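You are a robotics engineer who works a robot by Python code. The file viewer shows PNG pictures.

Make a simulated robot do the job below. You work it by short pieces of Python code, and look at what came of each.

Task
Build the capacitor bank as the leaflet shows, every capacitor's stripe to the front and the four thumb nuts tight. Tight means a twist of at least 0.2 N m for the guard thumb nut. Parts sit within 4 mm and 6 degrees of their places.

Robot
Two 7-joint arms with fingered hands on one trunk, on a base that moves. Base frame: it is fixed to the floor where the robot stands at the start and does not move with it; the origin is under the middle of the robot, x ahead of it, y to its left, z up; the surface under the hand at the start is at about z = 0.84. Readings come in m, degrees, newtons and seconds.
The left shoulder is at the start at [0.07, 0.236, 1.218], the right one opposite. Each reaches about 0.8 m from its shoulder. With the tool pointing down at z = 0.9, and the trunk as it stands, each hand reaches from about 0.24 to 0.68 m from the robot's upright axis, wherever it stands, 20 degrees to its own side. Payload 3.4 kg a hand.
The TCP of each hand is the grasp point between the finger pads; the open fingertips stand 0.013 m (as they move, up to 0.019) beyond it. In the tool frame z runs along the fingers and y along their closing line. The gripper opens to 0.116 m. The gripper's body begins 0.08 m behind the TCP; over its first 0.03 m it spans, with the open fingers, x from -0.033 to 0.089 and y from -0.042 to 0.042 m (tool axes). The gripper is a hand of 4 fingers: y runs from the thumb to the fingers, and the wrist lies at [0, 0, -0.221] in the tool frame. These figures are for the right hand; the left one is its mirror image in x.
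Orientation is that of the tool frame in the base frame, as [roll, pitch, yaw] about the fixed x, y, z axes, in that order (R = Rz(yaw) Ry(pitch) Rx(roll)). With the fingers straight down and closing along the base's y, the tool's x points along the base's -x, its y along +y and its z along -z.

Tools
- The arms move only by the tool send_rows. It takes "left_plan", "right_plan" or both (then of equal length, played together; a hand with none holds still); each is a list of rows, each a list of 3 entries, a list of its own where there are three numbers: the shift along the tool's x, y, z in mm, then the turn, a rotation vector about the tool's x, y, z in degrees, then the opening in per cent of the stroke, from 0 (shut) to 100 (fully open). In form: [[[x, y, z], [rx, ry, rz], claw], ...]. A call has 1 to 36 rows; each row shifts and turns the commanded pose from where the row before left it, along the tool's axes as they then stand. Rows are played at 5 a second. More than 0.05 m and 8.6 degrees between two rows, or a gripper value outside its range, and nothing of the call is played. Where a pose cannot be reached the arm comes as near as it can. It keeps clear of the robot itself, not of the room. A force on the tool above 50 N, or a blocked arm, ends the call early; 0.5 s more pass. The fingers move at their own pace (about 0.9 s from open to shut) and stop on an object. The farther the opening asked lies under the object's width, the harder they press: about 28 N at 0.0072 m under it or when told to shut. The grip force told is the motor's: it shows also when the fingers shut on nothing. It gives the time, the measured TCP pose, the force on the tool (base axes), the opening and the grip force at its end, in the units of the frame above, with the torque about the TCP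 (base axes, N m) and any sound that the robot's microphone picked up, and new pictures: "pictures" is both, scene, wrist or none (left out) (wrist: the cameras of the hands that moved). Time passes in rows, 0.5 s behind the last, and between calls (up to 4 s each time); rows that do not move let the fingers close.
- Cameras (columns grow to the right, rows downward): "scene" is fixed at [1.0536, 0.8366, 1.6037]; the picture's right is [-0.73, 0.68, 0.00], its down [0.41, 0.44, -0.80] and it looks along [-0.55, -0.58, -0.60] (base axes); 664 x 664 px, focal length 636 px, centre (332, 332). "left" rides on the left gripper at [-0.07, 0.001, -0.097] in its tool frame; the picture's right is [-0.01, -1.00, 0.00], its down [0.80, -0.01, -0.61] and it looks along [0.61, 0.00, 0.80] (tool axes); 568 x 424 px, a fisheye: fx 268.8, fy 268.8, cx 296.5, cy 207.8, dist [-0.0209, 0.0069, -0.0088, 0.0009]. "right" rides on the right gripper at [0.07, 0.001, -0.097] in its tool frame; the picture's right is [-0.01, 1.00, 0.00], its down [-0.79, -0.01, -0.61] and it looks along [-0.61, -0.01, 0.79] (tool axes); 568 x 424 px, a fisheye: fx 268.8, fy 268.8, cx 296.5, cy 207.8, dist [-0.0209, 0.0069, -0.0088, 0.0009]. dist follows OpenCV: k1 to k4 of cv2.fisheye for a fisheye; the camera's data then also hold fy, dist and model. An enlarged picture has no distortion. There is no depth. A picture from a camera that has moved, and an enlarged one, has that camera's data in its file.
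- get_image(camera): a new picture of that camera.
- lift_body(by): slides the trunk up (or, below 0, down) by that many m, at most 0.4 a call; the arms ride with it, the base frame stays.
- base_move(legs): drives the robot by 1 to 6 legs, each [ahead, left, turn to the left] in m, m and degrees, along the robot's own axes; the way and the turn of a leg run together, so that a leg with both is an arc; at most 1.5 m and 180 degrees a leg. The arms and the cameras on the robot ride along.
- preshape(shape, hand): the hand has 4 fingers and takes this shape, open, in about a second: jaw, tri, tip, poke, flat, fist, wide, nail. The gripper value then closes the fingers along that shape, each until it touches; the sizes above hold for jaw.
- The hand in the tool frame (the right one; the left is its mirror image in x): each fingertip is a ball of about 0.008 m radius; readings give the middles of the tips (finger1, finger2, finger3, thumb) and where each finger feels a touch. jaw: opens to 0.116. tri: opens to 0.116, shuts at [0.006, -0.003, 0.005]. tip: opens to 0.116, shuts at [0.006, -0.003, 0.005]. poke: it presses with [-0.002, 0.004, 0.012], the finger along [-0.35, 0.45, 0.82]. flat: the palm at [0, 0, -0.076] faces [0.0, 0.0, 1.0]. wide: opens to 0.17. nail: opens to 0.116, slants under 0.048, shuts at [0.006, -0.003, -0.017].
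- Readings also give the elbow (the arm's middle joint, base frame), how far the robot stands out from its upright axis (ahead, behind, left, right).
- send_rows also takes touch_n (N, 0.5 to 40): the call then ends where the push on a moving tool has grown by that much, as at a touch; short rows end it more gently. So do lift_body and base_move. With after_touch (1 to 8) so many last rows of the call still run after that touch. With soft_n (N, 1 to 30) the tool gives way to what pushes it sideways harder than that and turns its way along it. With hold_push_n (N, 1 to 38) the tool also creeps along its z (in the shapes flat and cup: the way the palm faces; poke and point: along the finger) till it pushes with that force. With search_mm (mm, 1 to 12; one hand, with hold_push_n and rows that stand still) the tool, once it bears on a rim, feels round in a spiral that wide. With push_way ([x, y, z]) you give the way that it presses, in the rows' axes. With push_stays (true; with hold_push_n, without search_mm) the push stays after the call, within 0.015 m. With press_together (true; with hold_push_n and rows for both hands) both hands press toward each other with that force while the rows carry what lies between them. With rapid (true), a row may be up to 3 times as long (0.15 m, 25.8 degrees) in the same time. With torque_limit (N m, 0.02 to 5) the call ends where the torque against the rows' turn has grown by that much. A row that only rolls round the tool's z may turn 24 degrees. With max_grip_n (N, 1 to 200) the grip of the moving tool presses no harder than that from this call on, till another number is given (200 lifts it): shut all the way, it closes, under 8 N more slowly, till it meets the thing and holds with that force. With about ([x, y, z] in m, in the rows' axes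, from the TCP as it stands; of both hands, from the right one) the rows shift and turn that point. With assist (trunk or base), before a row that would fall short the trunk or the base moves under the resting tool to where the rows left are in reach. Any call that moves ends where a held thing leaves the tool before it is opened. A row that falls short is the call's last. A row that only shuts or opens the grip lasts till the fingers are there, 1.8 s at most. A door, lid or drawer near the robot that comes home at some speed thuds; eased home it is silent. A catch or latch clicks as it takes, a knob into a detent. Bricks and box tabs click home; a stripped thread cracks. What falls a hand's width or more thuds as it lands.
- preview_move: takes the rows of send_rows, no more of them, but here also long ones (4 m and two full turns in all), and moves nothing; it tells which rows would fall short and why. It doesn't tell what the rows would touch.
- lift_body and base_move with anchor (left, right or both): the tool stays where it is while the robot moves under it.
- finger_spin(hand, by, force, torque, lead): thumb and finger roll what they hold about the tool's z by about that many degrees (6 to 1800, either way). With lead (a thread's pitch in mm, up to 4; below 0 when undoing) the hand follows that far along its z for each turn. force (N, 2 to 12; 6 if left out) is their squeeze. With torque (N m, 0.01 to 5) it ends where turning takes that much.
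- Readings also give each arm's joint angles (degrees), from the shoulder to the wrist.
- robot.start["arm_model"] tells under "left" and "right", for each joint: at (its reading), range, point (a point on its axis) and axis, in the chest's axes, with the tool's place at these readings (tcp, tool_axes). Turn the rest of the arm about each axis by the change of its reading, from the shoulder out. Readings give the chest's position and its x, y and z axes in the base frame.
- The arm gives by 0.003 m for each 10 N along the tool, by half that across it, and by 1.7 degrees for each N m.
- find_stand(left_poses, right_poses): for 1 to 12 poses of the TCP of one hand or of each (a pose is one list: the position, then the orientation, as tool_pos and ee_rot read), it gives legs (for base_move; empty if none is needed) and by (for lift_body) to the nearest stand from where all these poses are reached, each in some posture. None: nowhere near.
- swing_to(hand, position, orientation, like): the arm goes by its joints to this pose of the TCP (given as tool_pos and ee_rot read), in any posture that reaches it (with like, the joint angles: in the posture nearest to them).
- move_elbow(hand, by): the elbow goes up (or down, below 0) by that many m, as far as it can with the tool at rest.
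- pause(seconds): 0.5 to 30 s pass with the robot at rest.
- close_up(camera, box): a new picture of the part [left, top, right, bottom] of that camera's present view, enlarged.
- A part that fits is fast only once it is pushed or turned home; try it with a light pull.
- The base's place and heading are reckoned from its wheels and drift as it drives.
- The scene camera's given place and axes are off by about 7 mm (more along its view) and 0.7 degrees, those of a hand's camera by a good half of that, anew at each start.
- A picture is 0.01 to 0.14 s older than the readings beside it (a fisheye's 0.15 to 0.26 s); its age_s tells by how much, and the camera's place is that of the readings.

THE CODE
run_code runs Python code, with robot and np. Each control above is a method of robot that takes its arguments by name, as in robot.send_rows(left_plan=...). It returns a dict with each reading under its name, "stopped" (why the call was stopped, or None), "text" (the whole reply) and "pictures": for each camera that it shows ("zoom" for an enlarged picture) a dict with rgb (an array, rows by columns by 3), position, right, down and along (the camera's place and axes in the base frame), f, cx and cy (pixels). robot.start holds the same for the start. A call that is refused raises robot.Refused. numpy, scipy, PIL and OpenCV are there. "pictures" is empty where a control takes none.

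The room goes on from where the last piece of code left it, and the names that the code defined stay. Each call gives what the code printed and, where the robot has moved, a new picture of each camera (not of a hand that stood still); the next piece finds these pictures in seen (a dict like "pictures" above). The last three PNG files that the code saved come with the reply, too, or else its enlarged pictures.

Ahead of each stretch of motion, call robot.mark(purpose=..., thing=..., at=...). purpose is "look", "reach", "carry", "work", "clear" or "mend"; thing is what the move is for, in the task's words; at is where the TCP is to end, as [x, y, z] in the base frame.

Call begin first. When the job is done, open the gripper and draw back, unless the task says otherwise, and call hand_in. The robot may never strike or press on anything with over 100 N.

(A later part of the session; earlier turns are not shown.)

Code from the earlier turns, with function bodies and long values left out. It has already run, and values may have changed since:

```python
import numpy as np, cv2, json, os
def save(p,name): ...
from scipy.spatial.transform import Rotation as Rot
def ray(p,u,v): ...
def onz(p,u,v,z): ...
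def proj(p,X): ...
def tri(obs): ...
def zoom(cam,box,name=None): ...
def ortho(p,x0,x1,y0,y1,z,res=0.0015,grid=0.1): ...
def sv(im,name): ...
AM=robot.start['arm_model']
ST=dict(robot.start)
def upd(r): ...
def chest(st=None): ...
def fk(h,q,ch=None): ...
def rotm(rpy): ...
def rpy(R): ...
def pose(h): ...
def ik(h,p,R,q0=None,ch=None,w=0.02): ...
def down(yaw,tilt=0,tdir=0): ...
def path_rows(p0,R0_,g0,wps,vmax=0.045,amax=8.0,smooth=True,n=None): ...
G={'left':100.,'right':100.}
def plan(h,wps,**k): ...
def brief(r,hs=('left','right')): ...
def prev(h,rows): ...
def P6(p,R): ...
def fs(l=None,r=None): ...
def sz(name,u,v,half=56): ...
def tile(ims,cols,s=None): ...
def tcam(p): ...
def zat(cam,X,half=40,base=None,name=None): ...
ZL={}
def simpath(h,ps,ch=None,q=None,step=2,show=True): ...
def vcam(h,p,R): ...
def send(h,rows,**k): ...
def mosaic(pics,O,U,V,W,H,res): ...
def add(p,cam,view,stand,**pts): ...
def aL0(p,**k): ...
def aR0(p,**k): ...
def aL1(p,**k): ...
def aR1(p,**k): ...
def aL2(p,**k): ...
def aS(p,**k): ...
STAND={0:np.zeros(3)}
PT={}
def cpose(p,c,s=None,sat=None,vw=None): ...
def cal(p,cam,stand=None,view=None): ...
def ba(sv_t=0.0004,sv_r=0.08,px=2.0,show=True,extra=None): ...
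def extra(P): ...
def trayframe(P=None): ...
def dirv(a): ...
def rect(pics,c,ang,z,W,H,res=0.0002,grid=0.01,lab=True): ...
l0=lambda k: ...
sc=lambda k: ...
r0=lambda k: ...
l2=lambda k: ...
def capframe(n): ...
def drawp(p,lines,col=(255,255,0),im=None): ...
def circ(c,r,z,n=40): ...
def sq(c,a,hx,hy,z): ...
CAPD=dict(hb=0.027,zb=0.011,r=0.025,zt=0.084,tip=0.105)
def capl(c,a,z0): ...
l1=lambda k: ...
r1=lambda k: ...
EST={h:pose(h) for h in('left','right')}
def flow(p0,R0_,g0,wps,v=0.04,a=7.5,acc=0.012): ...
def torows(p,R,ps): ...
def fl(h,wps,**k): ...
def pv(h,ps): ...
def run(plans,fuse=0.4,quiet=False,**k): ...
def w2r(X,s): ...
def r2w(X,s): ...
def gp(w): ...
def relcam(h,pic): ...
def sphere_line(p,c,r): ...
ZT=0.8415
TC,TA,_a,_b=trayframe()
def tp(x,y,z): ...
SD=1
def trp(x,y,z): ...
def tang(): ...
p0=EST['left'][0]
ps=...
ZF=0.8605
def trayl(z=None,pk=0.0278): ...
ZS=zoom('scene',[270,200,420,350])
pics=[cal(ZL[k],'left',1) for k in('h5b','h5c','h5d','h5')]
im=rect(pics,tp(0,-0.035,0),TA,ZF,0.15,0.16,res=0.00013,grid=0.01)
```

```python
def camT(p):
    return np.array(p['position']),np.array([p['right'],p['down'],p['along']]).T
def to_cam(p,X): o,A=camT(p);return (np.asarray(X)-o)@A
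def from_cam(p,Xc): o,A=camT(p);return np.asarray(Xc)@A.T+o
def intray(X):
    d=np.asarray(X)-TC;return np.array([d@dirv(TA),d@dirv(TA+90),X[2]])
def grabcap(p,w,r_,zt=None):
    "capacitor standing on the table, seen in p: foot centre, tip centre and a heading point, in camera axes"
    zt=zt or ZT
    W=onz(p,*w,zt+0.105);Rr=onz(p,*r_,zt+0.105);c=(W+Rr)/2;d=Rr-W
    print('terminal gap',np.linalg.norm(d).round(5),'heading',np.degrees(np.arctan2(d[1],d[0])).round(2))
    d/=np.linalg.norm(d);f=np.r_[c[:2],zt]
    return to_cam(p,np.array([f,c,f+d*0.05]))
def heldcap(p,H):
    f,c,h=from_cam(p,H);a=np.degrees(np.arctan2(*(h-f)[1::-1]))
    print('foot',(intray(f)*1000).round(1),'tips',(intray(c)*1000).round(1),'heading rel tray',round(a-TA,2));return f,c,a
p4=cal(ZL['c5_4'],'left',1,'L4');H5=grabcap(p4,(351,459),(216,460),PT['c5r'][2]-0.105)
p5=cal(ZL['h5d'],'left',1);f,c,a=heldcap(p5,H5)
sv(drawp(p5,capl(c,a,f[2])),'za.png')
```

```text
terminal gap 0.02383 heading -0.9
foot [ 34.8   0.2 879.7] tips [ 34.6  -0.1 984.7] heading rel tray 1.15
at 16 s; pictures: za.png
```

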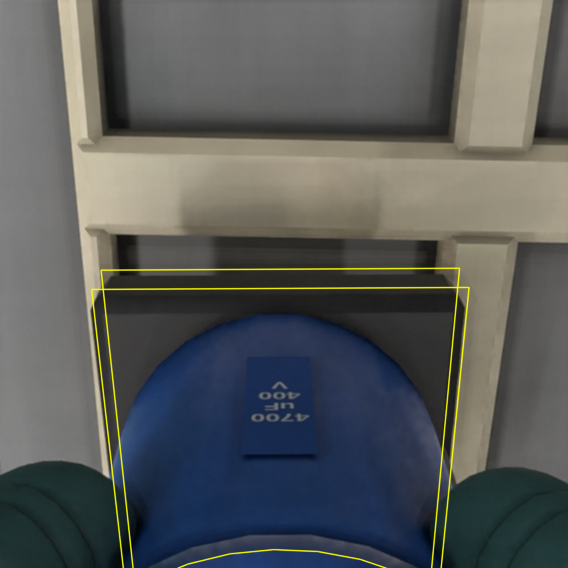

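```python
def Rz(a): return Rot.from_rotvec([0,0,np.radians(a)]).as_matrix()
def tv(x,y,z=0): return dirv(tang())*x+dirv(tang()+90)*y+np.array([0,0,z])
def descend(h,dxy,dang,fast,slow,step=0.002,fstep=0.005,pivot=None):
    p,R=EST[h];g=G[h];R1=Rz(dang)@R;p1=p+dxy
    if pivot is not None: p1=p1+(pivot+Rz(dang)@(p-pivot)-p)
    n=max(2,int(np.ceil(fast/fstep)));ps=[]
    for i in range(1,n+1):
        s=min(1,i/max(1,n-1));ps.append((p+(p1-p)*s-[0,0,fast*i/n],Rz(dang*s)@R,g))
    m=int(np.ceil(slow/step))
    for i in range(1,m+1): ps.append((p1-[0,0,fast+slow*i/m],R1,g))
    return ps
z0=EST['left'][0][2]
ps=descend('left',tv(0.0008,0.0011),-1.1,0.016,0.0135)
r=run({'left':ps},touch_n=5);print('went down',z0-r['left_tool_pos'][2])
ZL['h6']=zoom('left',[236,50,356,170],'za.png');ZS=zoom('scene',[290,240,400,350],'zb.png')
```

```text
left err mm [0.3 0.6 3.5] deg [-0.03  0.24  0.2 ]
t 18.8 stopped: stopped in row 11 (left hand): the force on the tool changed by as much as was asked; the commanded pose now lies on the row's line, as far along as the tool got
left [0.2882, 0.0571, 0.9262] [-179.8, 0.0, 86.6] F [0.9, -1.6, -2.1] T [0.0, 0.01, -0.04] w 0.0344 gf 17.0 q [84.0, 27.4, -95.9, 100.4, -96.9, 82.5, -109.9] elb [0.1732, 0.341, 1.1917]
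['left_touch: [[-0.0159, 0.0197, 0.0044], [0.0162, 0.0202, 0.0042], [0.0155, -0.019, 0.0044], [-0.0161, -0.018, 0.0033]]', "left joints allow a turn about the tool's z of: [60.0, -290.0]", "stopped in row 11 (left hand): the force on the tool changed by as much as was asked; the commanded pose now lies on the row's line, as far along as the tool got"]
went down 0.025959999999999983
at 19 s; pictures: scene, left, za.png, zb.png
```

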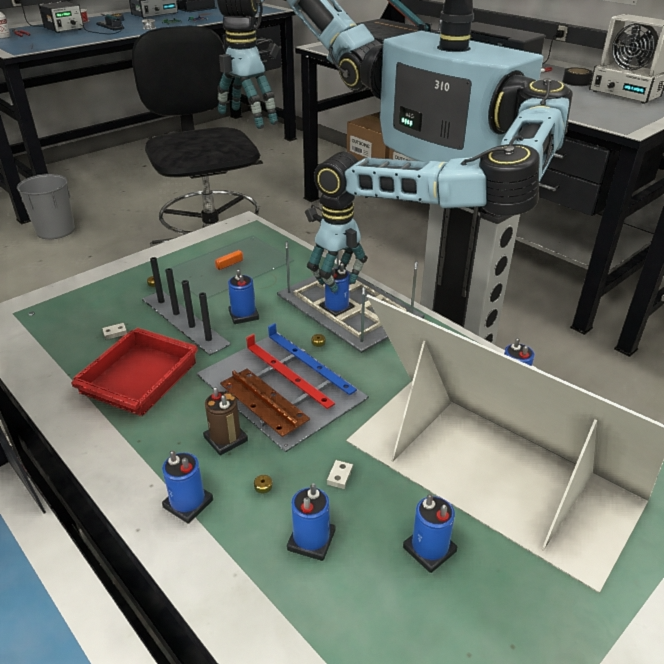

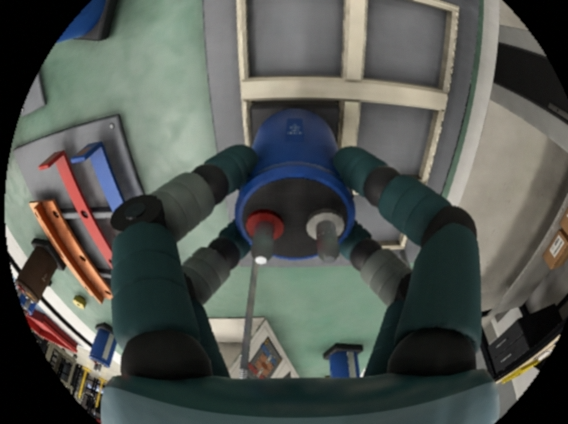

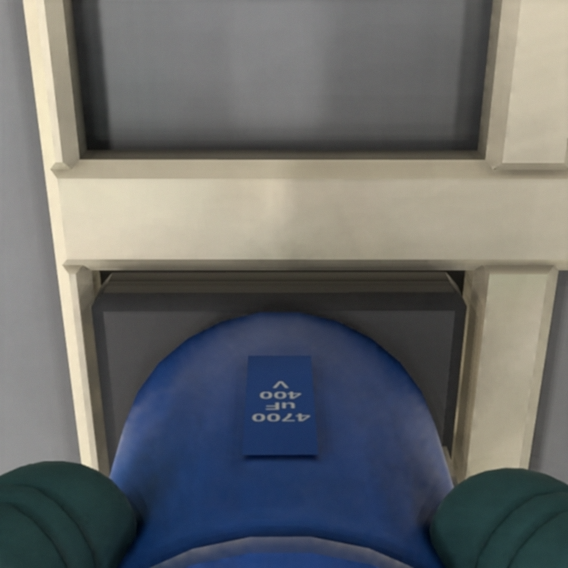

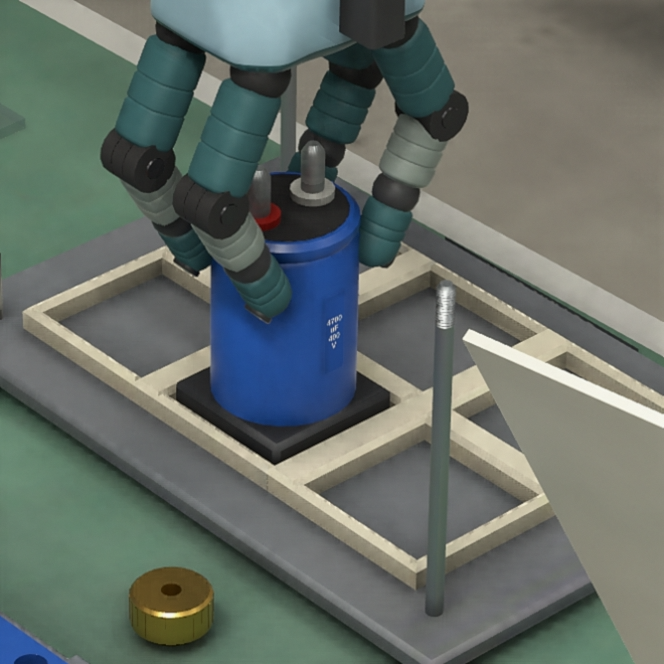

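```python
CAPD.update(hb=0.0268,zb=0.011,zt=0.0825)
def hold(h,g,n): return [(EST[h][0],EST[h][1],g)]*n
def after(ps,g,n): return [(ps[-1][0],ps[-1][1],g)]*n
def cont(ps,wps,**k): return flow(*ps[-1],wps,**k)
c6,a6=capframe('c6');c6r=w2r(c6,1);c4,a4=capframe('c4');c4r=w2r(c4,1);print(c6r,a6,c4r,a4)
p0=EST['left'][0]
pl=hold('left',gp(0.056),2)
pl+=cont(pl,[dict(p=p0+[0,0,0.10],g=gp(0.062),r=0.03),dict(p=[c6r[0]+0.005,c6r[1]-0.06,1.025],R=down(a6+80),g=gp(0.075),r=0.04),dict(p=[c6r[0],c6r[1],0.985],R=down(a6+90),r=0.02),dict(p=[c6r[0],c6r[1],ZT+0.074],v=0.025)])
pr=fl('right',[dict(p=[c4r[0]-0.02,c4r[1]-0.02,1.04],R=down(a4-90-8),g=gp(0.078),r=0.04),dict(p=[c4r[0],c4r[1],0.99],R=down(a4-90),g=gp(0.075))])
pv('left',pl);pv('right',pr)
simpath('right',pr,step=5);
```

```text
[0.2221 0.44   0.9466] 68.45340898369925 [ 0.4309 -0.0721  0.9464] 65.54326622093319
19 rows; every row is in reach
24 rows; right hand would fall short: row 17, 18, 19, 20, 21, 22, 23, 24 (row 17: joint 1, 2 at its end (1 is at the shoulder); short by 0.016 m and 7.0 degrees; another posture of the arm reaches the last pose; with assist the robot looks for a place from which the rows are in reach)
0 [ 0.2368 -0.2758  1.1664] [-10. 130.  27. 115. -49.  84. 124.] 0.0 0.0 [-0.0206 -0.4382  1.3989]
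5 [ 0.2762 -0.2342  1.1378] [-26. 136.  37. 109. -51.  79.  96.] 0.0 0.0 [ 0.0334 -0.4141  1.3986]
10 [ 0.3198 -0.1882  1.1062] [-41. 144.  46. 100. -54.  76.  63.] 0.0 0.0 [ 0.0898 -0.3802  1.3837]
15 [ 0.3634 -0.1422  1.0745] [-65. 146.  70.  90. -70.  83.  33.] 3.8 1.6 [ 0.1441 -0.3676  1.3139]
20 [ 0.4081 -0.0951  1.038 ] [-65. 146.  64.  92. -71.  66.  -3.] 31.6 12.5 [ 0.1447 -0.3685  1.3112]
23 [ 0.4309 -0.0721  0.99  ] [-65. 146.  56.  95. -72.  52. -13.] 53.8 18.6 [ 0.1451 -0.37    1.3079]
at 19 s; pictures: scene
```

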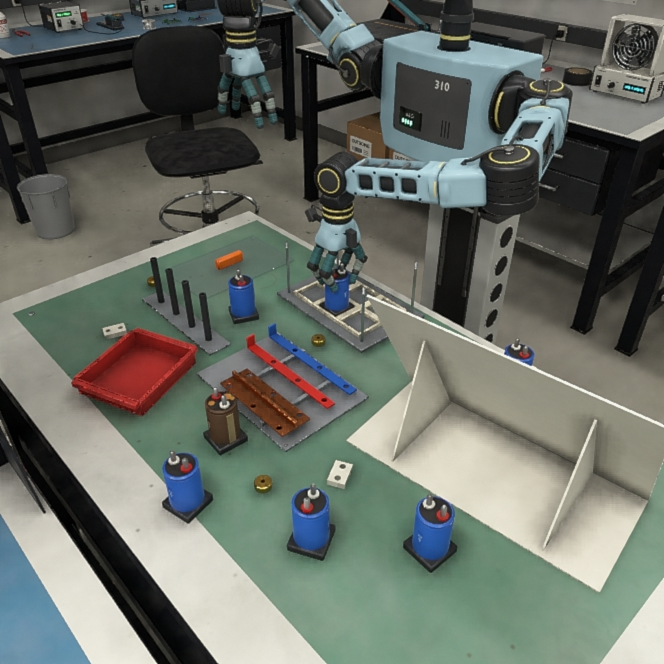

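```python
robot.mark(purpose='clear',thing='capacitor',at=[float(x) for x in p0+[0,0,0.08]])
k=next(i for i,q in enumerate(pl) if q[0][2]>p0[2]+0.06)
r=run({'left':pl[:k+1]},quiet=True,fuse=0)
robot.mark(purpose='reach',thing='capacitor',at=[float(x) for x in pl[-1][0]])
r=run({'left':pl[k+1:]+after(pl,gp(0.03),3)})
ZL['c6_7']=zoom('left',[176,60,416,300],'za.png');ZS1=zoom('scene',[285,240,397,352],'zb.png')
rng=np.random.default_rng(0);rg=np.array(AM['right']['range']);sol=[]
for i in range(40):
    q,e,er=ik('right',np.array([c4r[0],c4r[1],1.03]),down(a4-90),rng.uniform(rg[:,0],rg[:,1]),w=0.002)
    if e<1 and er<0.5: sol.append(q)
for q in sorted(sol,key=lambda q:q[0]): print(q.round(),fk('right',q)[2][3])
```

```text
left err mm [-0.3  0.6  0.1] deg [-0.02 -0.32  0.05]
t 27.1 stopped: None
left [0.2218, 0.4406, 0.9156] [179.9, 0.3, 158.5] F [-0.9, -0.3, 0.4] T [0.02, 0.03, 0.04] w 0.0341 gf 11.0 q [76.5, 93.0, -92.0, 112.1, -95.5, 75.0, -91.8] elb [-0.0683, 0.511, 1.2175]
['left_mean force: [-0.01, -0.05, -0.18]', 'left_touch: [[-0.0146, 0.022, 0.0037], [0.0158, 0.0191, 0.0034], [0.0153, -0.0175, 0.0042], [-0.0161, -0.0203, 0.0047]]', 'right_mean force: [-0.11, -0.14, 0.05]', "left joints allow a turn about the tool's z of: [80.0, -260.0]"]
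[  70.    0.  -38.   55.   40. -114.  148.] [ 0.1833 -0.2171  1.1481]
[  70.    0.  -38.   55. -140.  114.  -31.] [ 0.1833 -0.2172  1.1481]
[  73.    4.  -49.   55. -128.  110.  -28.] [ 0.1875 -0.2329  1.1626]
[  80.    8.  -63.   55.   66. -105.  156.] [ 0.1912 -0.2489  1.1859]
[  80.    9.  -64.   55.   68. -104.  156.] [ 0.1915 -0.2502  1.1886]
[  81.    9.  -65.   55. -112.  104.  -24.] [ 0.1916 -0.2509  1.1898]
[ 87.  11. -77.  55. -99.  98. -22.] [ 0.1928 -0.2589  1.2135]
[ 90.  12. -84.  55.  87. -95. 158.] [ 0.1927 -0.2608  1.2261]
[ 96.  12. -95.  55. -83.  90. -22.] [ 0.1915 -0.2611  1.2474]
[ 97.  11. -98.  55. 100. -89. 158.] [ 0.191  -0.2603  1.2535]
[  99.   11. -101.   55.  103.  -87.  158.] [ 0.1903 -0.2593  1.2595]
[ 111.    6. -126.   55.  -53.   77.  -27.] [ 0.1817 -0.2401  1.3034]
[ 118.   -2. -146.   55.  -31.   70.  -35.] [ 0.1703 -0.2091  1.331 ]
at 27 s; pictures: scene, left, za.png, zb.png
```

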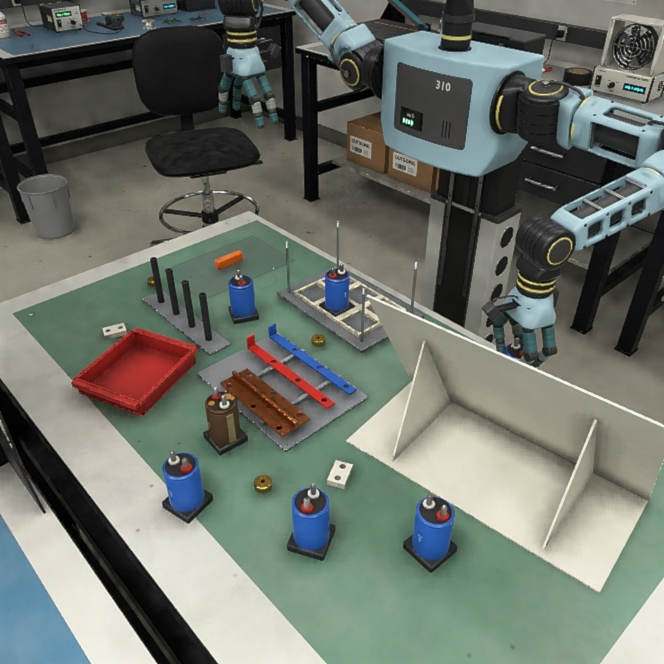

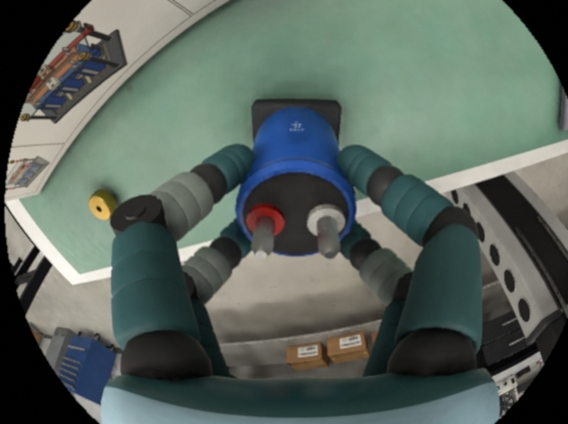

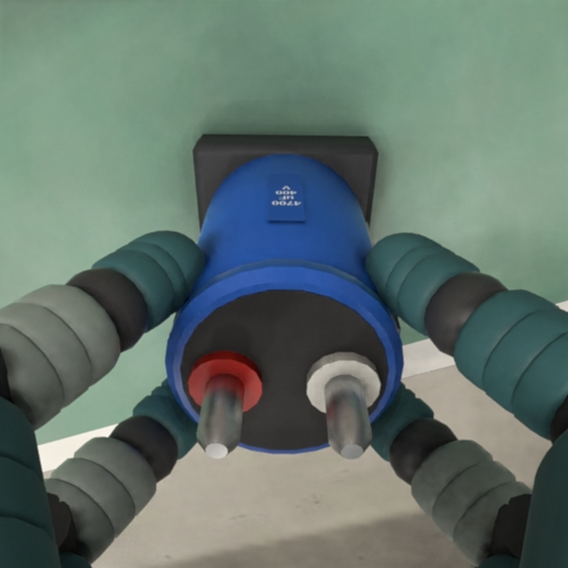

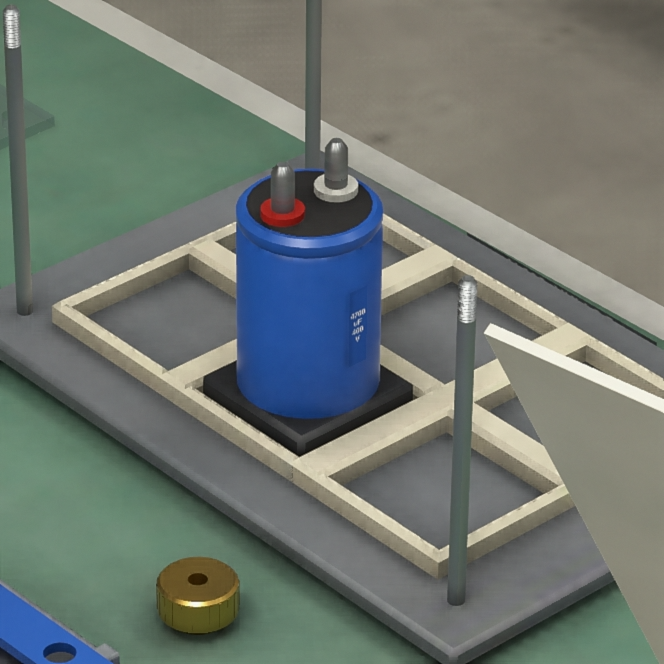

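```python
add(ZL['c6_7'],'left','L7',1,c6r=(216,451),c6w=(352,451))
H6=grabcap(cal(ZL['c6_7'],'left',1),(352,451),(216,451))
f,c,hh=from_cam(cal(ZL['c6_7'],'left',1),H6);ah=np.degrees(np.arctan2(*(hh-f)[1::-1]));rel=rpy(EST['left'][1])[2]-ah;print(rel,w2r(f,1)-EST['left'][0])
p0=EST['left'][0];off=tv(0.001,0.0015);yaw=tang()+rel
pl=hold('left',gp(0.024),1)
pl+=cont(pl,[dict(p=p0+[0,0,0.06],r=0.03),dict(p=trp(0,0.21,1.005),R=down(yaw+5),r=0.04),dict(p=trp(0.005,0.07,1.005)+off,R=down(yaw),r=0.025),dict(p=trp(0.034,0.07,0.985)+off,r=0.015),dict(p=trp(0.034,0.07,0.950)+off,v=0.02)])
if pv('left',pl):
    robot.mark(purpose='carry',thing='capacitor',at=[float(x) for x in trp(0.034,0.07,0.925)])
    r=run({'left':pl})
    A=[zoom('left',b) for b in([176,60,416,300],[226,10,366,150],[320,10,450,140],[236,50,356,170],[330,80,450,200])]
    pics=[cal(p,'left',1) for p in A]
    sv(rect(pics,tp(0,0.04,0),TA,ZF,0.15,0.16,res=0.00015,grid=0.01),'za.png');save(A[0],'zb.png')
    f,c,a=heldcap(pics[0],H6)
```

```text
terminal gap 0.02466 heading 69.3
89.17186798198784 [-0.0014 -0.0025 -0.074 ]
18 rows; every row is in reach
left err mm [ 0.4 -0.5  0.3] deg [ 0.11  0.09 -0.18]
t 32.2 stopped: None
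left [0.2911, 0.1264, 0.9503] [-179.9, -0.1, 86.5] F [-0.3, 0.3, -2.3] T [0.02, -0.03, 0.02] w 0.0341 gf 20.6 q [80.3, 41.0, -87.8, 107.9, -98.4, 88.3, -116.7] elb [0.1402, 0.394, 1.1862]
['left_touch: [[-0.0157, 0.0209, 0.0039], [0.0158, 0.0183, 0.0034], [0.0154, -0.0179, 0.0041], [-0.0157, -0.0182, 0.0028]]', "left joints allow a turn about the tool's z of: [50.0, -290.0]"]
foot [ 33.2  72.4 875.1] tips [ 33.6  71.7 980.1] heading rel tray -0.08
at 32 s; pictures: scene, left, za.png, zb.png
```

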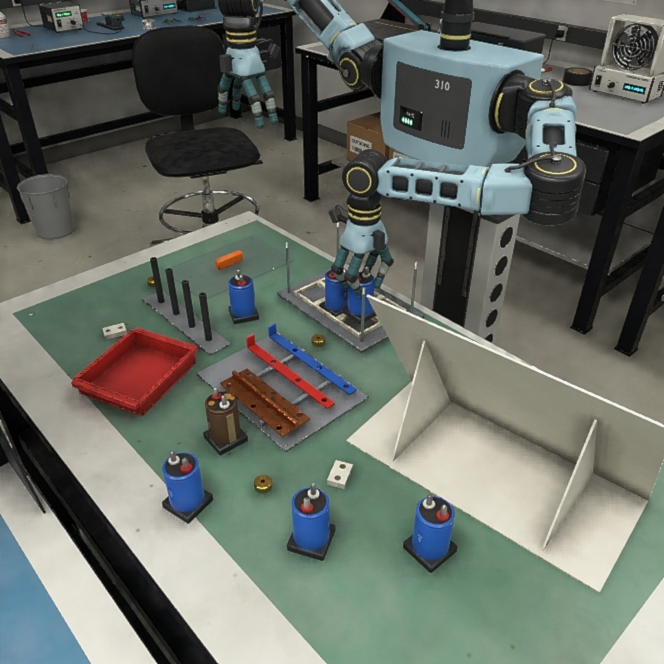

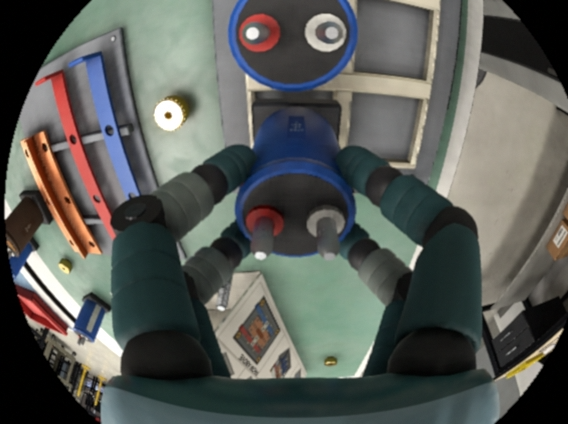

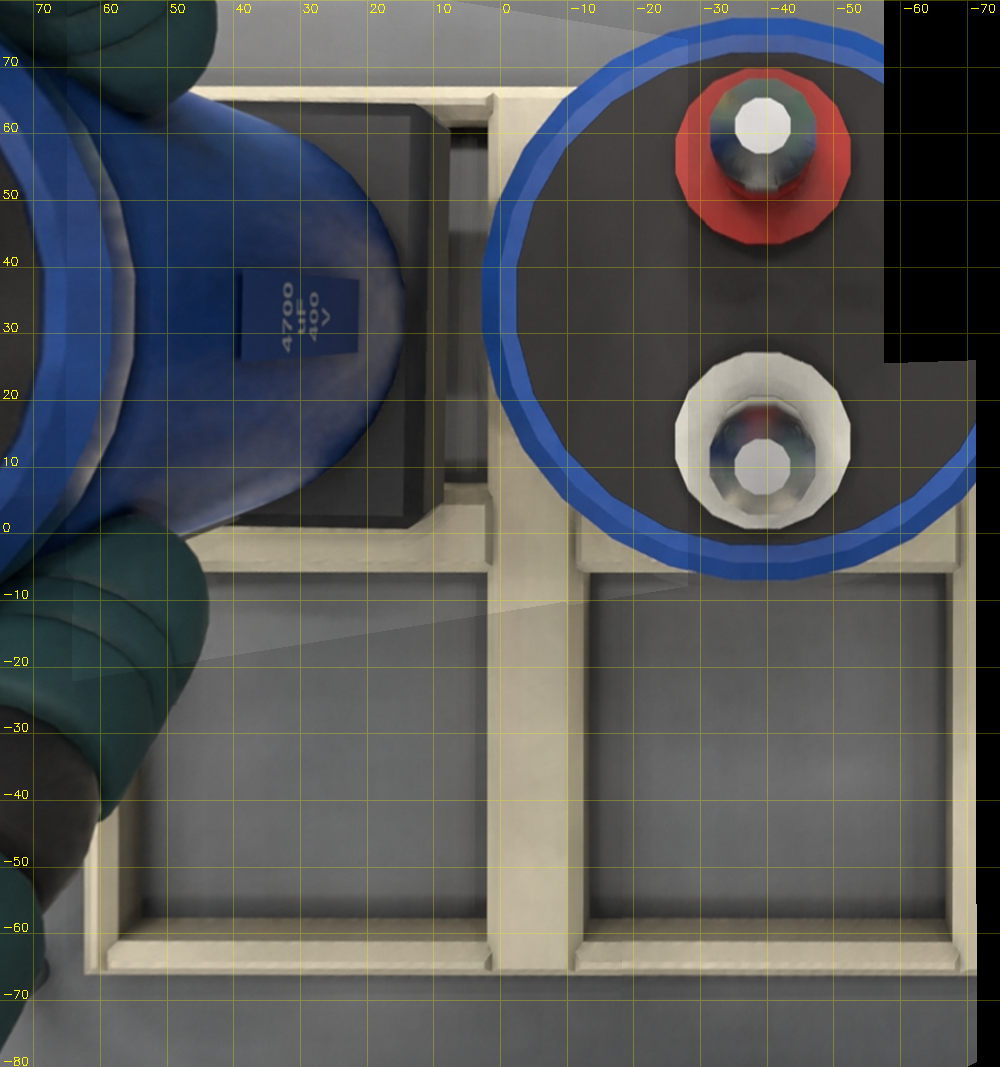

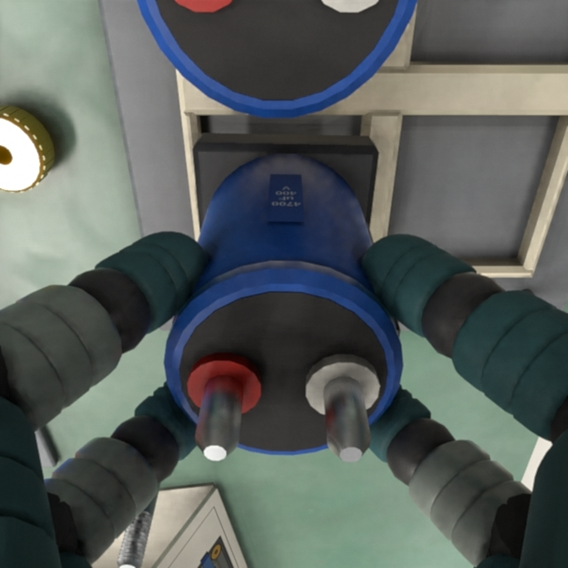

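```python
z0=EST['left'][0][2]
ps=descend('left',tv(0.0011,-0.0006),0.6,0.014,0.012)
r=run({'left':ps},touch_n=5);print('went down',z0-r['left_tool_pos'][2])
zoom('left',[236,50,356,170],'za.png');ZS=zoom('scene',[300,240,412,352],'zb.png')
```

```text
left err mm [-0.2  0.5  3.3] deg [ 0.06  0.06 -0.31]
t 35.0 stopped: stopped in row 9 (left hand): the force on the tool changed by as much as was asked; the commanded pose now lies on the row's line, as far along as the tool got
left [0.2918, 0.1265, 0.9274] [-179.9, -0.1, 86.9] F [0.7, 0.7, -0.2] T [-0.02, -0.04, -0.02] w 0.0341 gf 20.1 q [78.1, 40.3, -89.3, 106.3, -100.9, 85.9, -116.7] elb [0.1436, 0.3902, 1.1753]
['left_touch: [[-0.0159, 0.0206, 0.0037], [0.0157, 0.0185, 0.0043], [0.0161, -0.0176, 0.0042], [-0.0155, -0.019, 0.0031]]', "left joints allow a turn about the tool's z of: [50.0, -290.0]", "stopped in row 9 (left hand): the force on the tool changed by as much as was asked; the commanded pose now lies on the row's line, as far along as the tool got"]
went down 0.022719999999999962
at 35 s; pictures: scene, left, za.png, zb.png
```

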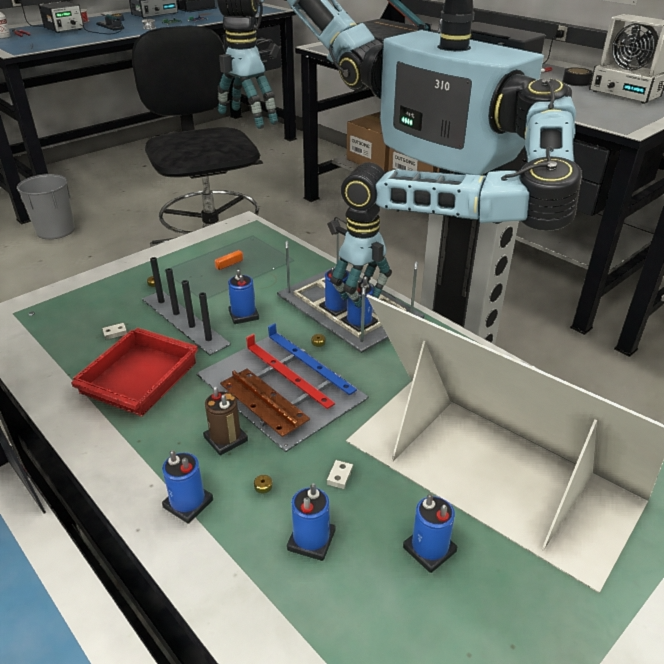

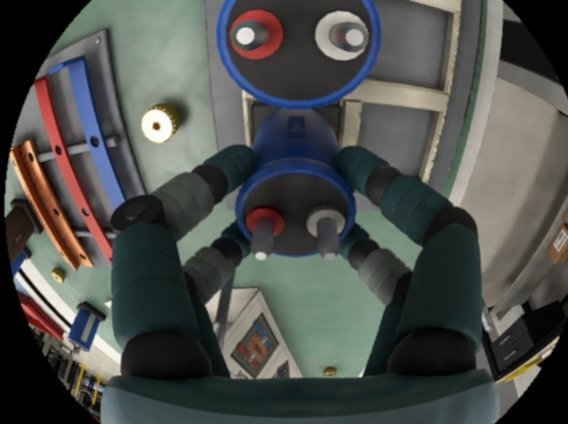

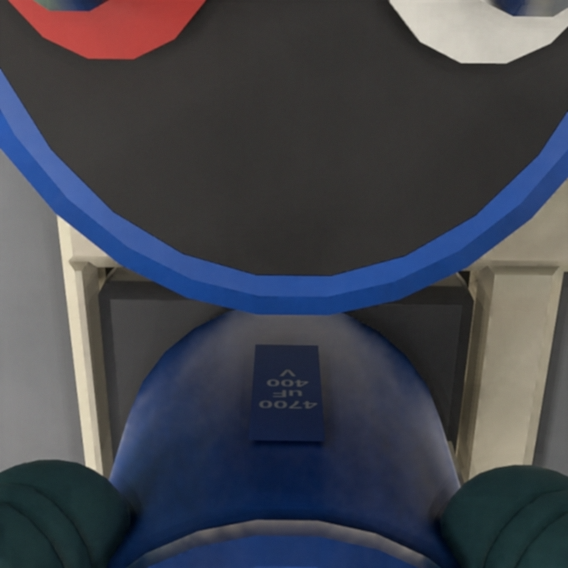

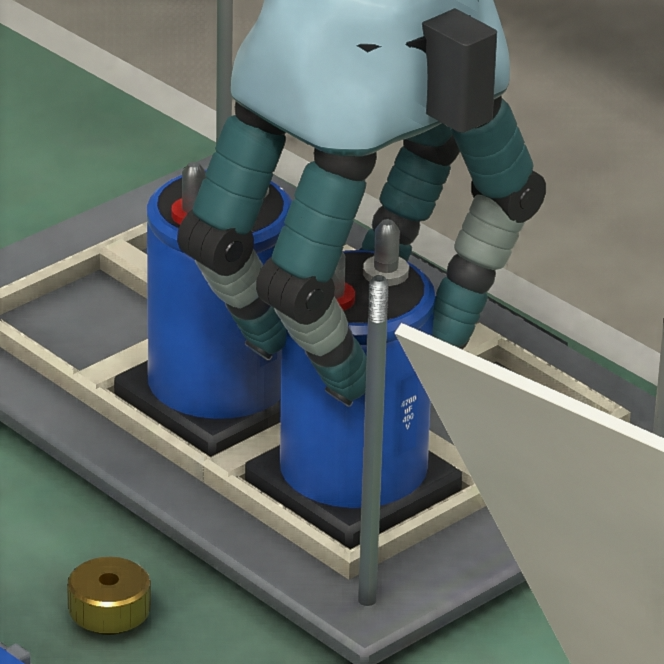

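```python
for n,(kw,kr) in dict(c1=((257,132),(330,176)),c2=((346,122),(308,204)),c3=((319,123),(402,191))).items():
    PT[n+'w']=onz(sc(n),*kw,ZT+0.105);PT[n+'r']=onz(sc(n),*kr,ZT+0.105);print(n,capframe(n))
def chs(bx,by,th,dz): return np.array([bx,by,1.218+dz])+Rz(th)@np.array([0.002,0,0]),Rz(th)
def swivels(h,p,R,ch,n=24,seed=0):
    rng=np.random.default_rng(seed);rg=np.array(AM[h]['range']);out=[]
    for i in range(n):
        q0=np.array([rng.uniform(30,140),rng.uniform(0,130),rng.uniform(-140,-20),rng.uniform(30,130),rng.uniform(-140,-20),rng.uniform(40,110),rng.uniform(-100,100)])
        q,e,er=ik(h,p,R,q0,ch,w=0.002)
        if e<1 and er<0.5: out.append(q)
    return out
def margin(h,q):
    rg=np.array(AM[h]['range']);return np.minimum(q-rg[:,0],rg[:,1]-q)[:6].min()
def best(h,p,R,ch,n=8):
    S=[q for q in swivels(h,np.array(p,float),R,ch,n) if q[5]>0]
    if not S: return None
    return max(S,key=lambda q:margin(h,q))
for st in [(0.11,0.50,20,0.08),(0.11,0.45,20,0.08),(0.10,0.42,25,0.10)]:
    ch=chs(*st);print('stand',st,'shoulder',ch[0]+ch[1]@[0.067,-0.235,0])
    for n,p in dict(c1=capframe('c1')[0],c2=capframe('c2')[0],c3=capframe('c3')[0],FL=tp(-0.034,0.07,0),FR=tp(-0.034,-0.07,0)).items():
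        for z in (0.92,1.05):
            q=best('right',[p[0],p[1],z],down(-90),ch)
            print(' ',n,z,None if q is None else (q.round(),fk('right',q,ch)[2][3].round(2)))
```

```text
c1 (array([0.787 , 0.2541, 0.9465]), np.float64(101.60576201089077))
c2 (array([0.6979, 0.4256, 0.9465]), np.float64(27.416293386269402))
c3 (array([0.5902, 0.548 , 0.9465]), np.float64(86.90775533371897))
stand (0.11, 0.5, 20, 0.08) shoulder [0.2552 0.3028 1.298 ]
  c1 0.92 (array([ 70.,  47., -86.,  44., -92.,  73.,  17.]), array([0.5 , 0.2 , 1.23]))
  c1 1.05 (array([  96.,   54., -107.,   57.,  -80.,   82.,   21.]), array([0.5 , 0.17, 1.31]))
  c2 0.92 (array([  70.,   45.,  -88.,   78., -102.,   75.,   54.]), array([0.5 , 0.21, 1.23]))
  c2 1.05 (array([  98.,   49., -107.,   86.,  -84.,   80.,   56.]), array([0.51, 0.19, 1.32]))
  c3 0.92 (array([  78.,   32., -103.,   92., -101.,   72.,   82.]), array([0.52, 0.27, 1.24]))
  c3 1.05 (array([  97.,   36., -104.,  100.,  -86.,   80.,   83.]), array([0.52, 0.25, 1.32]))
  FL 0.92 (array([  45.,  146., -138.,  143., -147.,   19.,   40.]), array([0.15, 0.09, 1.44]))
  FL 1.05 None
  FR 0.92 (array([ 154.,   64.,   79.,  116.,   86.,   36., -161.]), array([0.38, 0.07, 1.39]))
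  FR 1.05 (array([ 136.,   46.,   73.,  125.,   74.,   58., -151.]), array([0.43, 0.14, 1.43]))
stand (0.11, 0.45, 20, 0.08) shoulder [0.2552 0.2528 1.298 ]
  c1 0.92 (array([ 70.,  43., -85.,  45., -94.,  74.,  23.]), array([0.51, 0.17, 1.23]))
  c1 1.05 (array([  93.,   50., -102.,   58.,  -83.,   83.,   28.]), array([0.51, 0.14, 1.3 ]))
  c2 0.92 (array([  79.,   36., -103.,   72.,  -93.,   70.,   57.]), array([0.52, 0.2 , 1.25]))
  c2 1.05 (array([  96.,   41., -104.,   81.,  -84.,   81.,   59.]), array([0.52, 0.18, 1.32]))
  c3 0.92 (array([  76.,   23., -100.,   82., -101.,   74.,   82.]), array([0.52, 0.27, 1.23]))
  c3 1.05 (array([  97.,   25., -103.,   90.,  -84.,   80.,   84.]), array([0.53, 0.25, 1.32]))
  FL 0.92 None
  FL 1.05 None
  FR 0.92 (array([ 121.,   61.,  104.,  127.,  104.,   48., -171.]), array([0.43, 0.05, 1.35]))
  FR 1.05 (array([ 134.,   41.,   75.,  136.,   77.,   56., -158.]), array([0.44, 0.11, 1.44]))
stand (0.1, 0.42, 25, 0.1) shoulder [0.2619 0.2362 1.318 ]
  c1 0.92 (array([ 67.,  46., -83.,  45., -95.,  72.,  25.]), array([0.51, 0.16, 1.24]))
  c1 1.05 (array([  97.,   53., -112.,   60.,  -78.,   78.,   30.]), array([0.52, 0.13, 1.33]))
  c2 0.92 (array([  78.,   37., -105.,   69.,  -91.,   66.,   59.]), array([0.53, 0.2 , 1.26]))
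  c2 1.05 (array([  94.,   43., -105.,   80.,  -85.,   79.,   61.]), array([0.53, 0.18, 1.33]))
  c3 0.92 (array([  75.,   23., -101.,   77., -101.,   71.,   82.]), array([0.52, 0.27, 1.24]))
  c3 1.05 (array([  92.,   27., -101.,   88.,  -88.,   80.,   85.]), array([0.54, 0.25, 1.32]))
  FL 0.92 None
  FL 1.05 None
  FR 0.92 (array([  92.,   62.,  126.,  127.,  115.,   59., -171.]), array([0.47, 0.05, 1.31]))
  FR 1.05 (array([ 148.,   45.,   67.,  139.,   79.,   47., -163.]), array([0.43, 0.08, 1.47]))
at 35 s; pictures: none, as the robot has not moved
```

```python
def emul(st,p,R):
    "pose at hypothetical stand st=(x,y,heading,trunk dz) -> equivalent pose at the present stand"
    bx,by,th,dz=st;cx,cy,ch_=ST['robot x, y, heading'];cz=ST['chest position'][2]-1.218
    q=Rz(-th)@(np.array(p,float)-[bx,by,dz]);return Rz(ch_)@q+[cx,cy,cz],Rz(ch_-th)@R
def ptest(h,st,poses):
    ps=[emul(st,p,R)+(G[h],) for p,R in poses]
    t=robot.preview_move(**{h+'_plan':torows(*EST[h],ps)})['text'].split('\n')[0]
    return 'ok' if 'every row' in t else t[t.find('short:')+7:][:110]
for st in [(-0.10,0,0,0),(-0.05,0,0,0),(0,0,0,0),(-0.05,0,0,0.1),(0,0,0,0.1),(0,0,0,0.2),(0,0.08,0,0.1),(0,-0.08,0,0.1),(0.03,0.0,0,0.15)]:
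    for n,y in (('FL',0.07),('FR',-0.07)):
        print(st,n,ptest('left',st,[(tp(0.1,y,1.04),down(88)),(tp(-0.034,y,1.04),down(88)),(tp(-0.034,y,0.93),down(88))]))
```

```text
(-0.1, 0, 0, 0) FL ok
(-0.1, 0, 0, 0) FR ok
(-0.05, 0, 0, 0) FL row 3 (row 3: joint 4 at its end (1 is at the shoulder); short by 0.11 m and 0.0 degrees; another posture of t
(-0.05, 0, 0, 0) FR ok
(0, 0, 0, 0) FL row 2, 3 (row 2: joint 4 at its end (1 is at the shoulder); short by 0.052 m and 0.0 degrees; the last pose is
(0, 0, 0, 0) FR ok
(-0.05, 0, 0, 0.1) FL ok
(-0.05, 0, 0, 0.1) FR ok
(0, 0, 0, 0.1) FL row 2, 3 (row 2: joint 4 at its end (1 is at the shoulder); short by 0.047 m and 0.0 degrees; another posture 
(0, 0, 0, 0.1) FR ok
(0, 0, 0, 0.2) FL ok
(0, 0, 0, 0.2) FR ok
(0, 0.08, 0, 0.1) FL ok
(0, 0.08, 0, 0.1) FR ok
(0, -0.08, 0, 0.1) FL row 2, 3 (row 2: joint 4 at its end (1 is at the shoulder); short by 0.075 m and 0.0 degrees; the last pose is
(0, -0.08, 0, 0.1) FR row 2 (row 2: joint 4 at its end (1 is at the shoulder); short by 0.005 m and 0.0 degrees; another posture of 
(0.03, 0.0, 0, 0.15) FL row 2, 3 (row 2: joint 4 at its end (1 is at the shoulder); short by 0.054 m and 0.0 degrees; another posture 
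(0.03, 0.0, 0, 0.15) FR ok
at 35 s; pictures: scene
```

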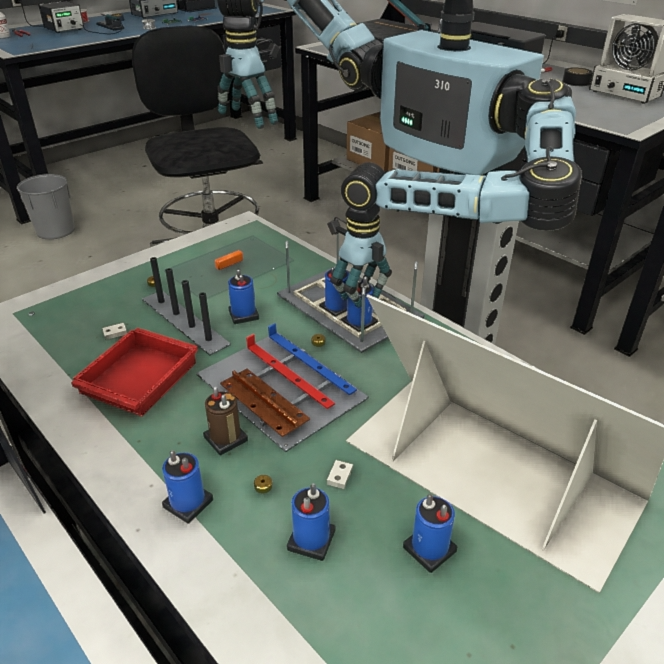

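```python
for st in [(0.07,0.27,-40,0.08),(0.07,0.22,-40,0.08),(0.08,0.25,-33,0.08)]:
    ch=chs(*st);print('stand',st,'shoulder',ch[0]+ch[1]@[0.067,0.236,0])
    mid=(np.array([0.52,0.12,1.05]),down(130))
    for n,y in (('FL',0.07),('FR',-0.07)):
        print(' ',n,ptest('left',st,[mid,(tp(-0.034,y,1.05),down(88)),(tp(-0.034,y,0.93),down(88))]))
    for n in('c1','c2','c3'):
        c,a=capframe(n)
        print(' ',n,ptest('left',st,[mid,([0.64,0.2,1.05],down(a+90)),([c[0],c[1],1.05],down(a+90)),([c[0],c[1],0.915],down(a+90))]),end=' ')
        q=best('left',[c[0],c[1],0.915],down(a+90),ch);print(None if q is None else (q.round(),fk('left',q,ch)[2][3].round(2)))
    print('  post',ptest('left',st,[mid,(tp(-0.07,0.114,1.12),down(88))]))
```

```text
stand (0.07, 0.27, -40, 0.08) shoulder [0.2746 0.4064 1.298 ]
  FL ok
  FR ok
  c1 ok (array([ 70.,  45., -86.,  43., -92.,  73., -41.]), array([0.54, 0.41, 1.23]))
  c2 ok (array([  65.,   86.,  -92.,   89.,  -91.,   63., -110.]), array([0.48, 0.59, 1.28]))
  c3 ok (array([ 43., 113., -90., 109., -86.,  43., -58.]), array([0.4 , 0.64, 1.36]))
  post row 2 (row 2: the arm would meet the robot's body; short by 0.04 m and 5.0 degrees; no clear posture reaches t
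stand (0.07, 0.22, -40, 0.08) shoulder [0.2746 0.3564 1.298 ]
  FL row 2 (row 2: joint 4 at its end (1 is at the shoulder); short by 0.074 m and 11.0 degrees; another posture of
  FR ok
  c1 ok (array([ 70.,  54., -89.,  50., -90.,  71., -42.]), array([0.54, 0.4 , 1.24]))
  c2 ok (array([  34.,   91.,  -65.,   87.,  -87.,   60., -117.]), array([0.47, 0.55, 1.29]))
  c3 ok (array([ 48., 116., -97., 104., -80.,  43., -71.]), array([0.39, 0.6 , 1.36]))
  post row 2 (row 2: joint 4 at its end (1 is at the shoulder); short by 0.195 m and 24.0 degrees; no clear posture r
stand (0.08, 0.25, -33, 0.08) shoulder [0.2664 0.4103 1.298 ]
  FL ok
  FR ok
  c1 ok (array([  77.,   34., -102.,   36.,  -81.,   70.,  -44.]), array([0.53, 0.39, 1.24]))
  c2 ok (array([  62.,   78.,  -86.,   86.,  -94.,   66., -111.]), array([0.47, 0.59, 1.26]))
  c3 ok (array([ 39., 107., -81., 108., -89.,  48., -58.]), array([0.39, 0.65, 1.34]))
  post row 2 (row 2: the arm would meet the robot's body; short by 0.062 m and 8.0 degrees; no clear posture reaches
at 35 s; pictures: scene
```

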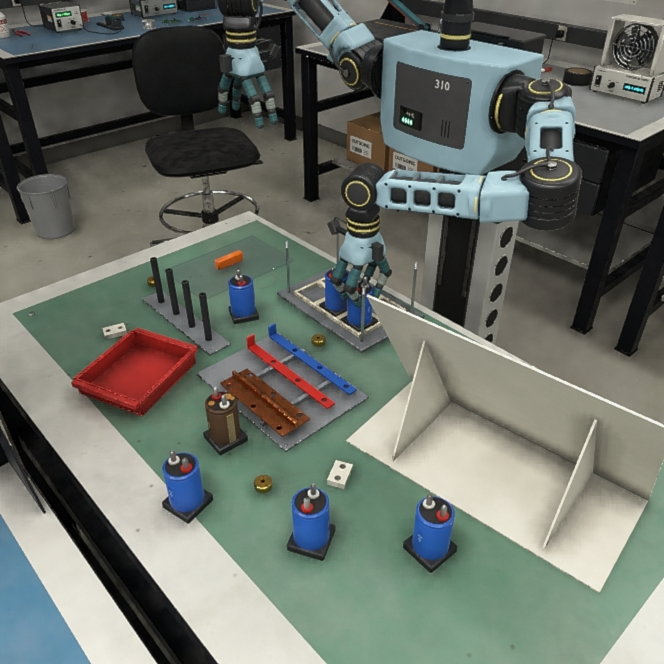

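```python
Lc=robot.get_image(camera='left')['pictures']['left'];p,R=pose('left')
def ontool(pic,u,v,x,h='left'):
    p,R=pose(h);o,d=ray(cal(pic,h),u,v);o=R.T@(o-p);d=R.T@d;return o+d*(x-o[0])/d[0]
zf=zoom('left',[100,110,300,310],'za.png')
for n,(u,v) in dict(tip=(238,160),ball=(207,182),knuckle=(140,222),tipR=(352,161),ballR=(383,183),knR=(455,228)).items(): print(n,ontool(Lc,u,v,-0.019))
print(R.T@(np.array(Lc['position'])-p))
```

```text
tip [-0.019   0.0241  0.0079]
ball [-0.019   0.033  -0.0096]
knuckle [-0.019   0.051  -0.0335]
tipR [-0.019  -0.0246  0.0086]
ballR [-0.019  -0.0339 -0.0085]
knR [-0.019  -0.0537 -0.0346]
[-0.0708  0.0014 -0.0954]
at 35 s; pictures: za.png
```

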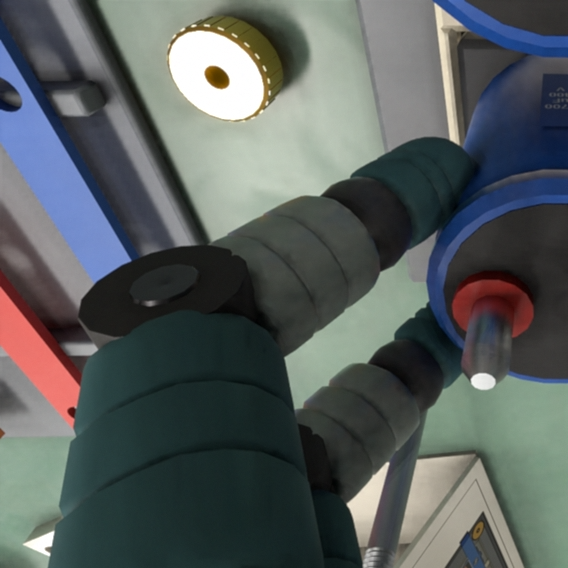

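```python
p0=EST['left'][0]
pl=hold('left',gp(0.052),2)
pl+=cont(pl,[dict(p=p0+[0,0,0.085],g=gp(0.056),r=0.02),dict(p=[0.325,0.21,1.07],R=down(130),g=gp(0.075))])
if pv('left',pl):
    robot.mark(purpose='clear',thing='capacitor',at=[float(x) for x in pl[-1][0]])
    r=run({'left':pl})
    zoom('scene',[290,235,402,347],'za.png')
    print(a4,c4r,rpy(down(a4-90)))
```

```text
12 rows; every row is in reach
left err mm [-0.9 -0.7 -1.1] deg [-0.17 -0.27  0.1 ]
t 38.6 stopped: None
left [0.3241, 0.2093, 1.0689] [179.9, 0.3, 130.1] F [-0.3, -0.2, 0.2] T [-0.05, 0.02, -0.01] w 0.0734 gf 0.0 q [90.0, 50.3, -78.1, 102.5, -87.6, 101.3, -87.5] elb [0.1149, 0.4327, 1.2312]
["left joints allow a turn about the tool's z of: [80.0, -260.0]"]
65.54326622093319 [ 0.4309 -0.0721  0.9464] [180.       0.     -24.4567]
at 39 s; pictures: scene, left, za.png
```

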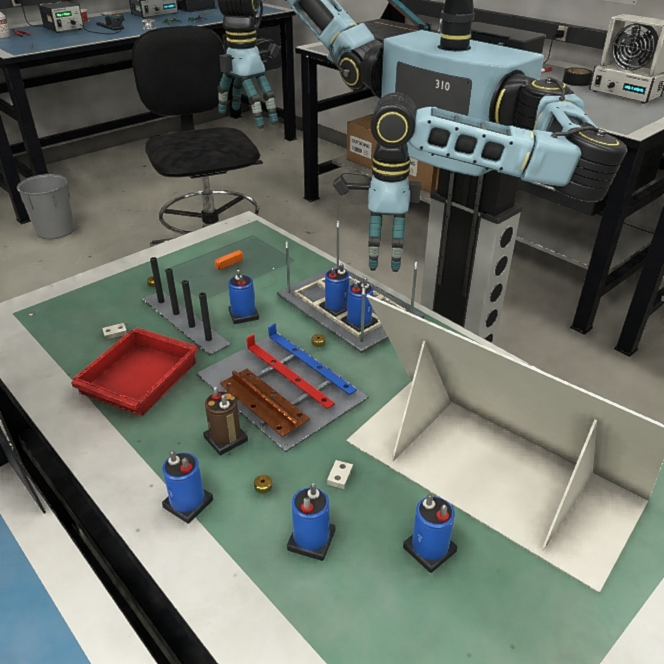

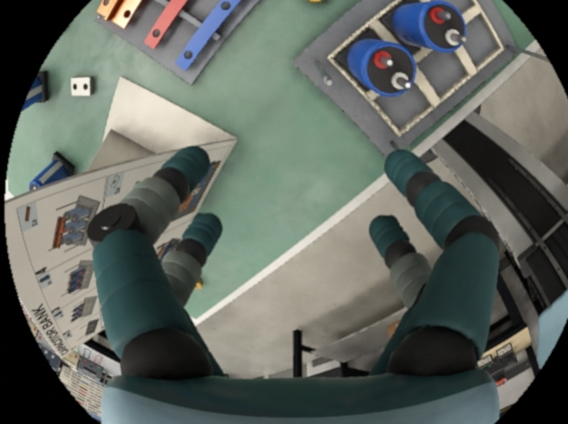

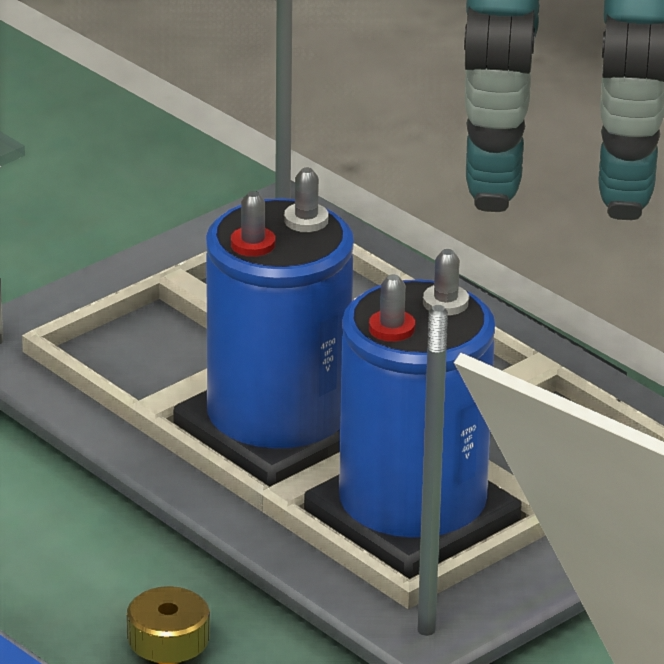

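```python
L8=seen['left'];ZS2=zoom('scene',[290,235,402,347])
ZL['8a']=zoom('left',[310,30,430,130]);ZL['8b']=zoom('left',[400,5,480,75]);ZL['8c']=zoom('left',[60,65,105,110]);ZL['8d']=zoom('left',[140,5,240,85])
sv(tile([ZL[k] for k in('8a','8b','8c','8d')],2),'za.png')
tgt=np.array([c4r[0]-0.005,c4r[1]-0.005,1.05])
qt,e,er=ik('right',tgt,down(a4-90),[90,12,-84,55,-93,95,-22]);print(qt,e)
q0=np.array(ST['right_joint angles'])
for s in np.linspace(0,1,9):
    a,b,pts=fk('right',q0+(qt-q0)*s);print(round(s,2),a,b[:,2],pts[3])
```

```text
[ 91.7917  13.2846 -83.2127  58.5571 -92.2418  97.0416 -20.238 ] 0.0010147726519868533
0.0 [ 0.232  -0.2792  1.1703] [ 0.0015 -0.0001 -1.    ] [-0.0263 -0.4412  1.3987]
0.12 [ 0.2544 -0.3539  1.1767] [ 0.1202  0.1731 -0.9776] [-0.0591 -0.4827  1.3435]
0.25 [ 0.2705 -0.4     1.1468] [ 0.1859  0.3368 -0.9231] [-0.0645 -0.5056  1.2762]
0.38 [ 0.2955 -0.401   1.0965] [ 0.1829  0.4809 -0.8575] [-0.0405 -0.5082  1.2117]
0.5 [ 0.3302 -0.3563  1.0489] [ 0.1104  0.5794 -0.8076] [ 0.0076 -0.4904  1.1641]
0.62 [ 0.3645 -0.2803  1.0194] [-0.0061  0.5965 -0.8026] [ 0.0686 -0.4539  1.1431]
0.75 [ 0.3897 -0.1961  1.0109] [-0.1094  0.5029 -0.8574] [ 0.1283 -0.4021  1.1518]
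0.88 [ 0.4073 -0.1248  1.0204] [-0.1249  0.2936 -0.9478] [ 0.173  -0.3395  1.1858]
1.0 [ 0.4259 -0.0771  1.05  ] [-0. -0. -1.] [ 0.1934 -0.2712  1.2354]
at 39 s; pictures: za.png
```

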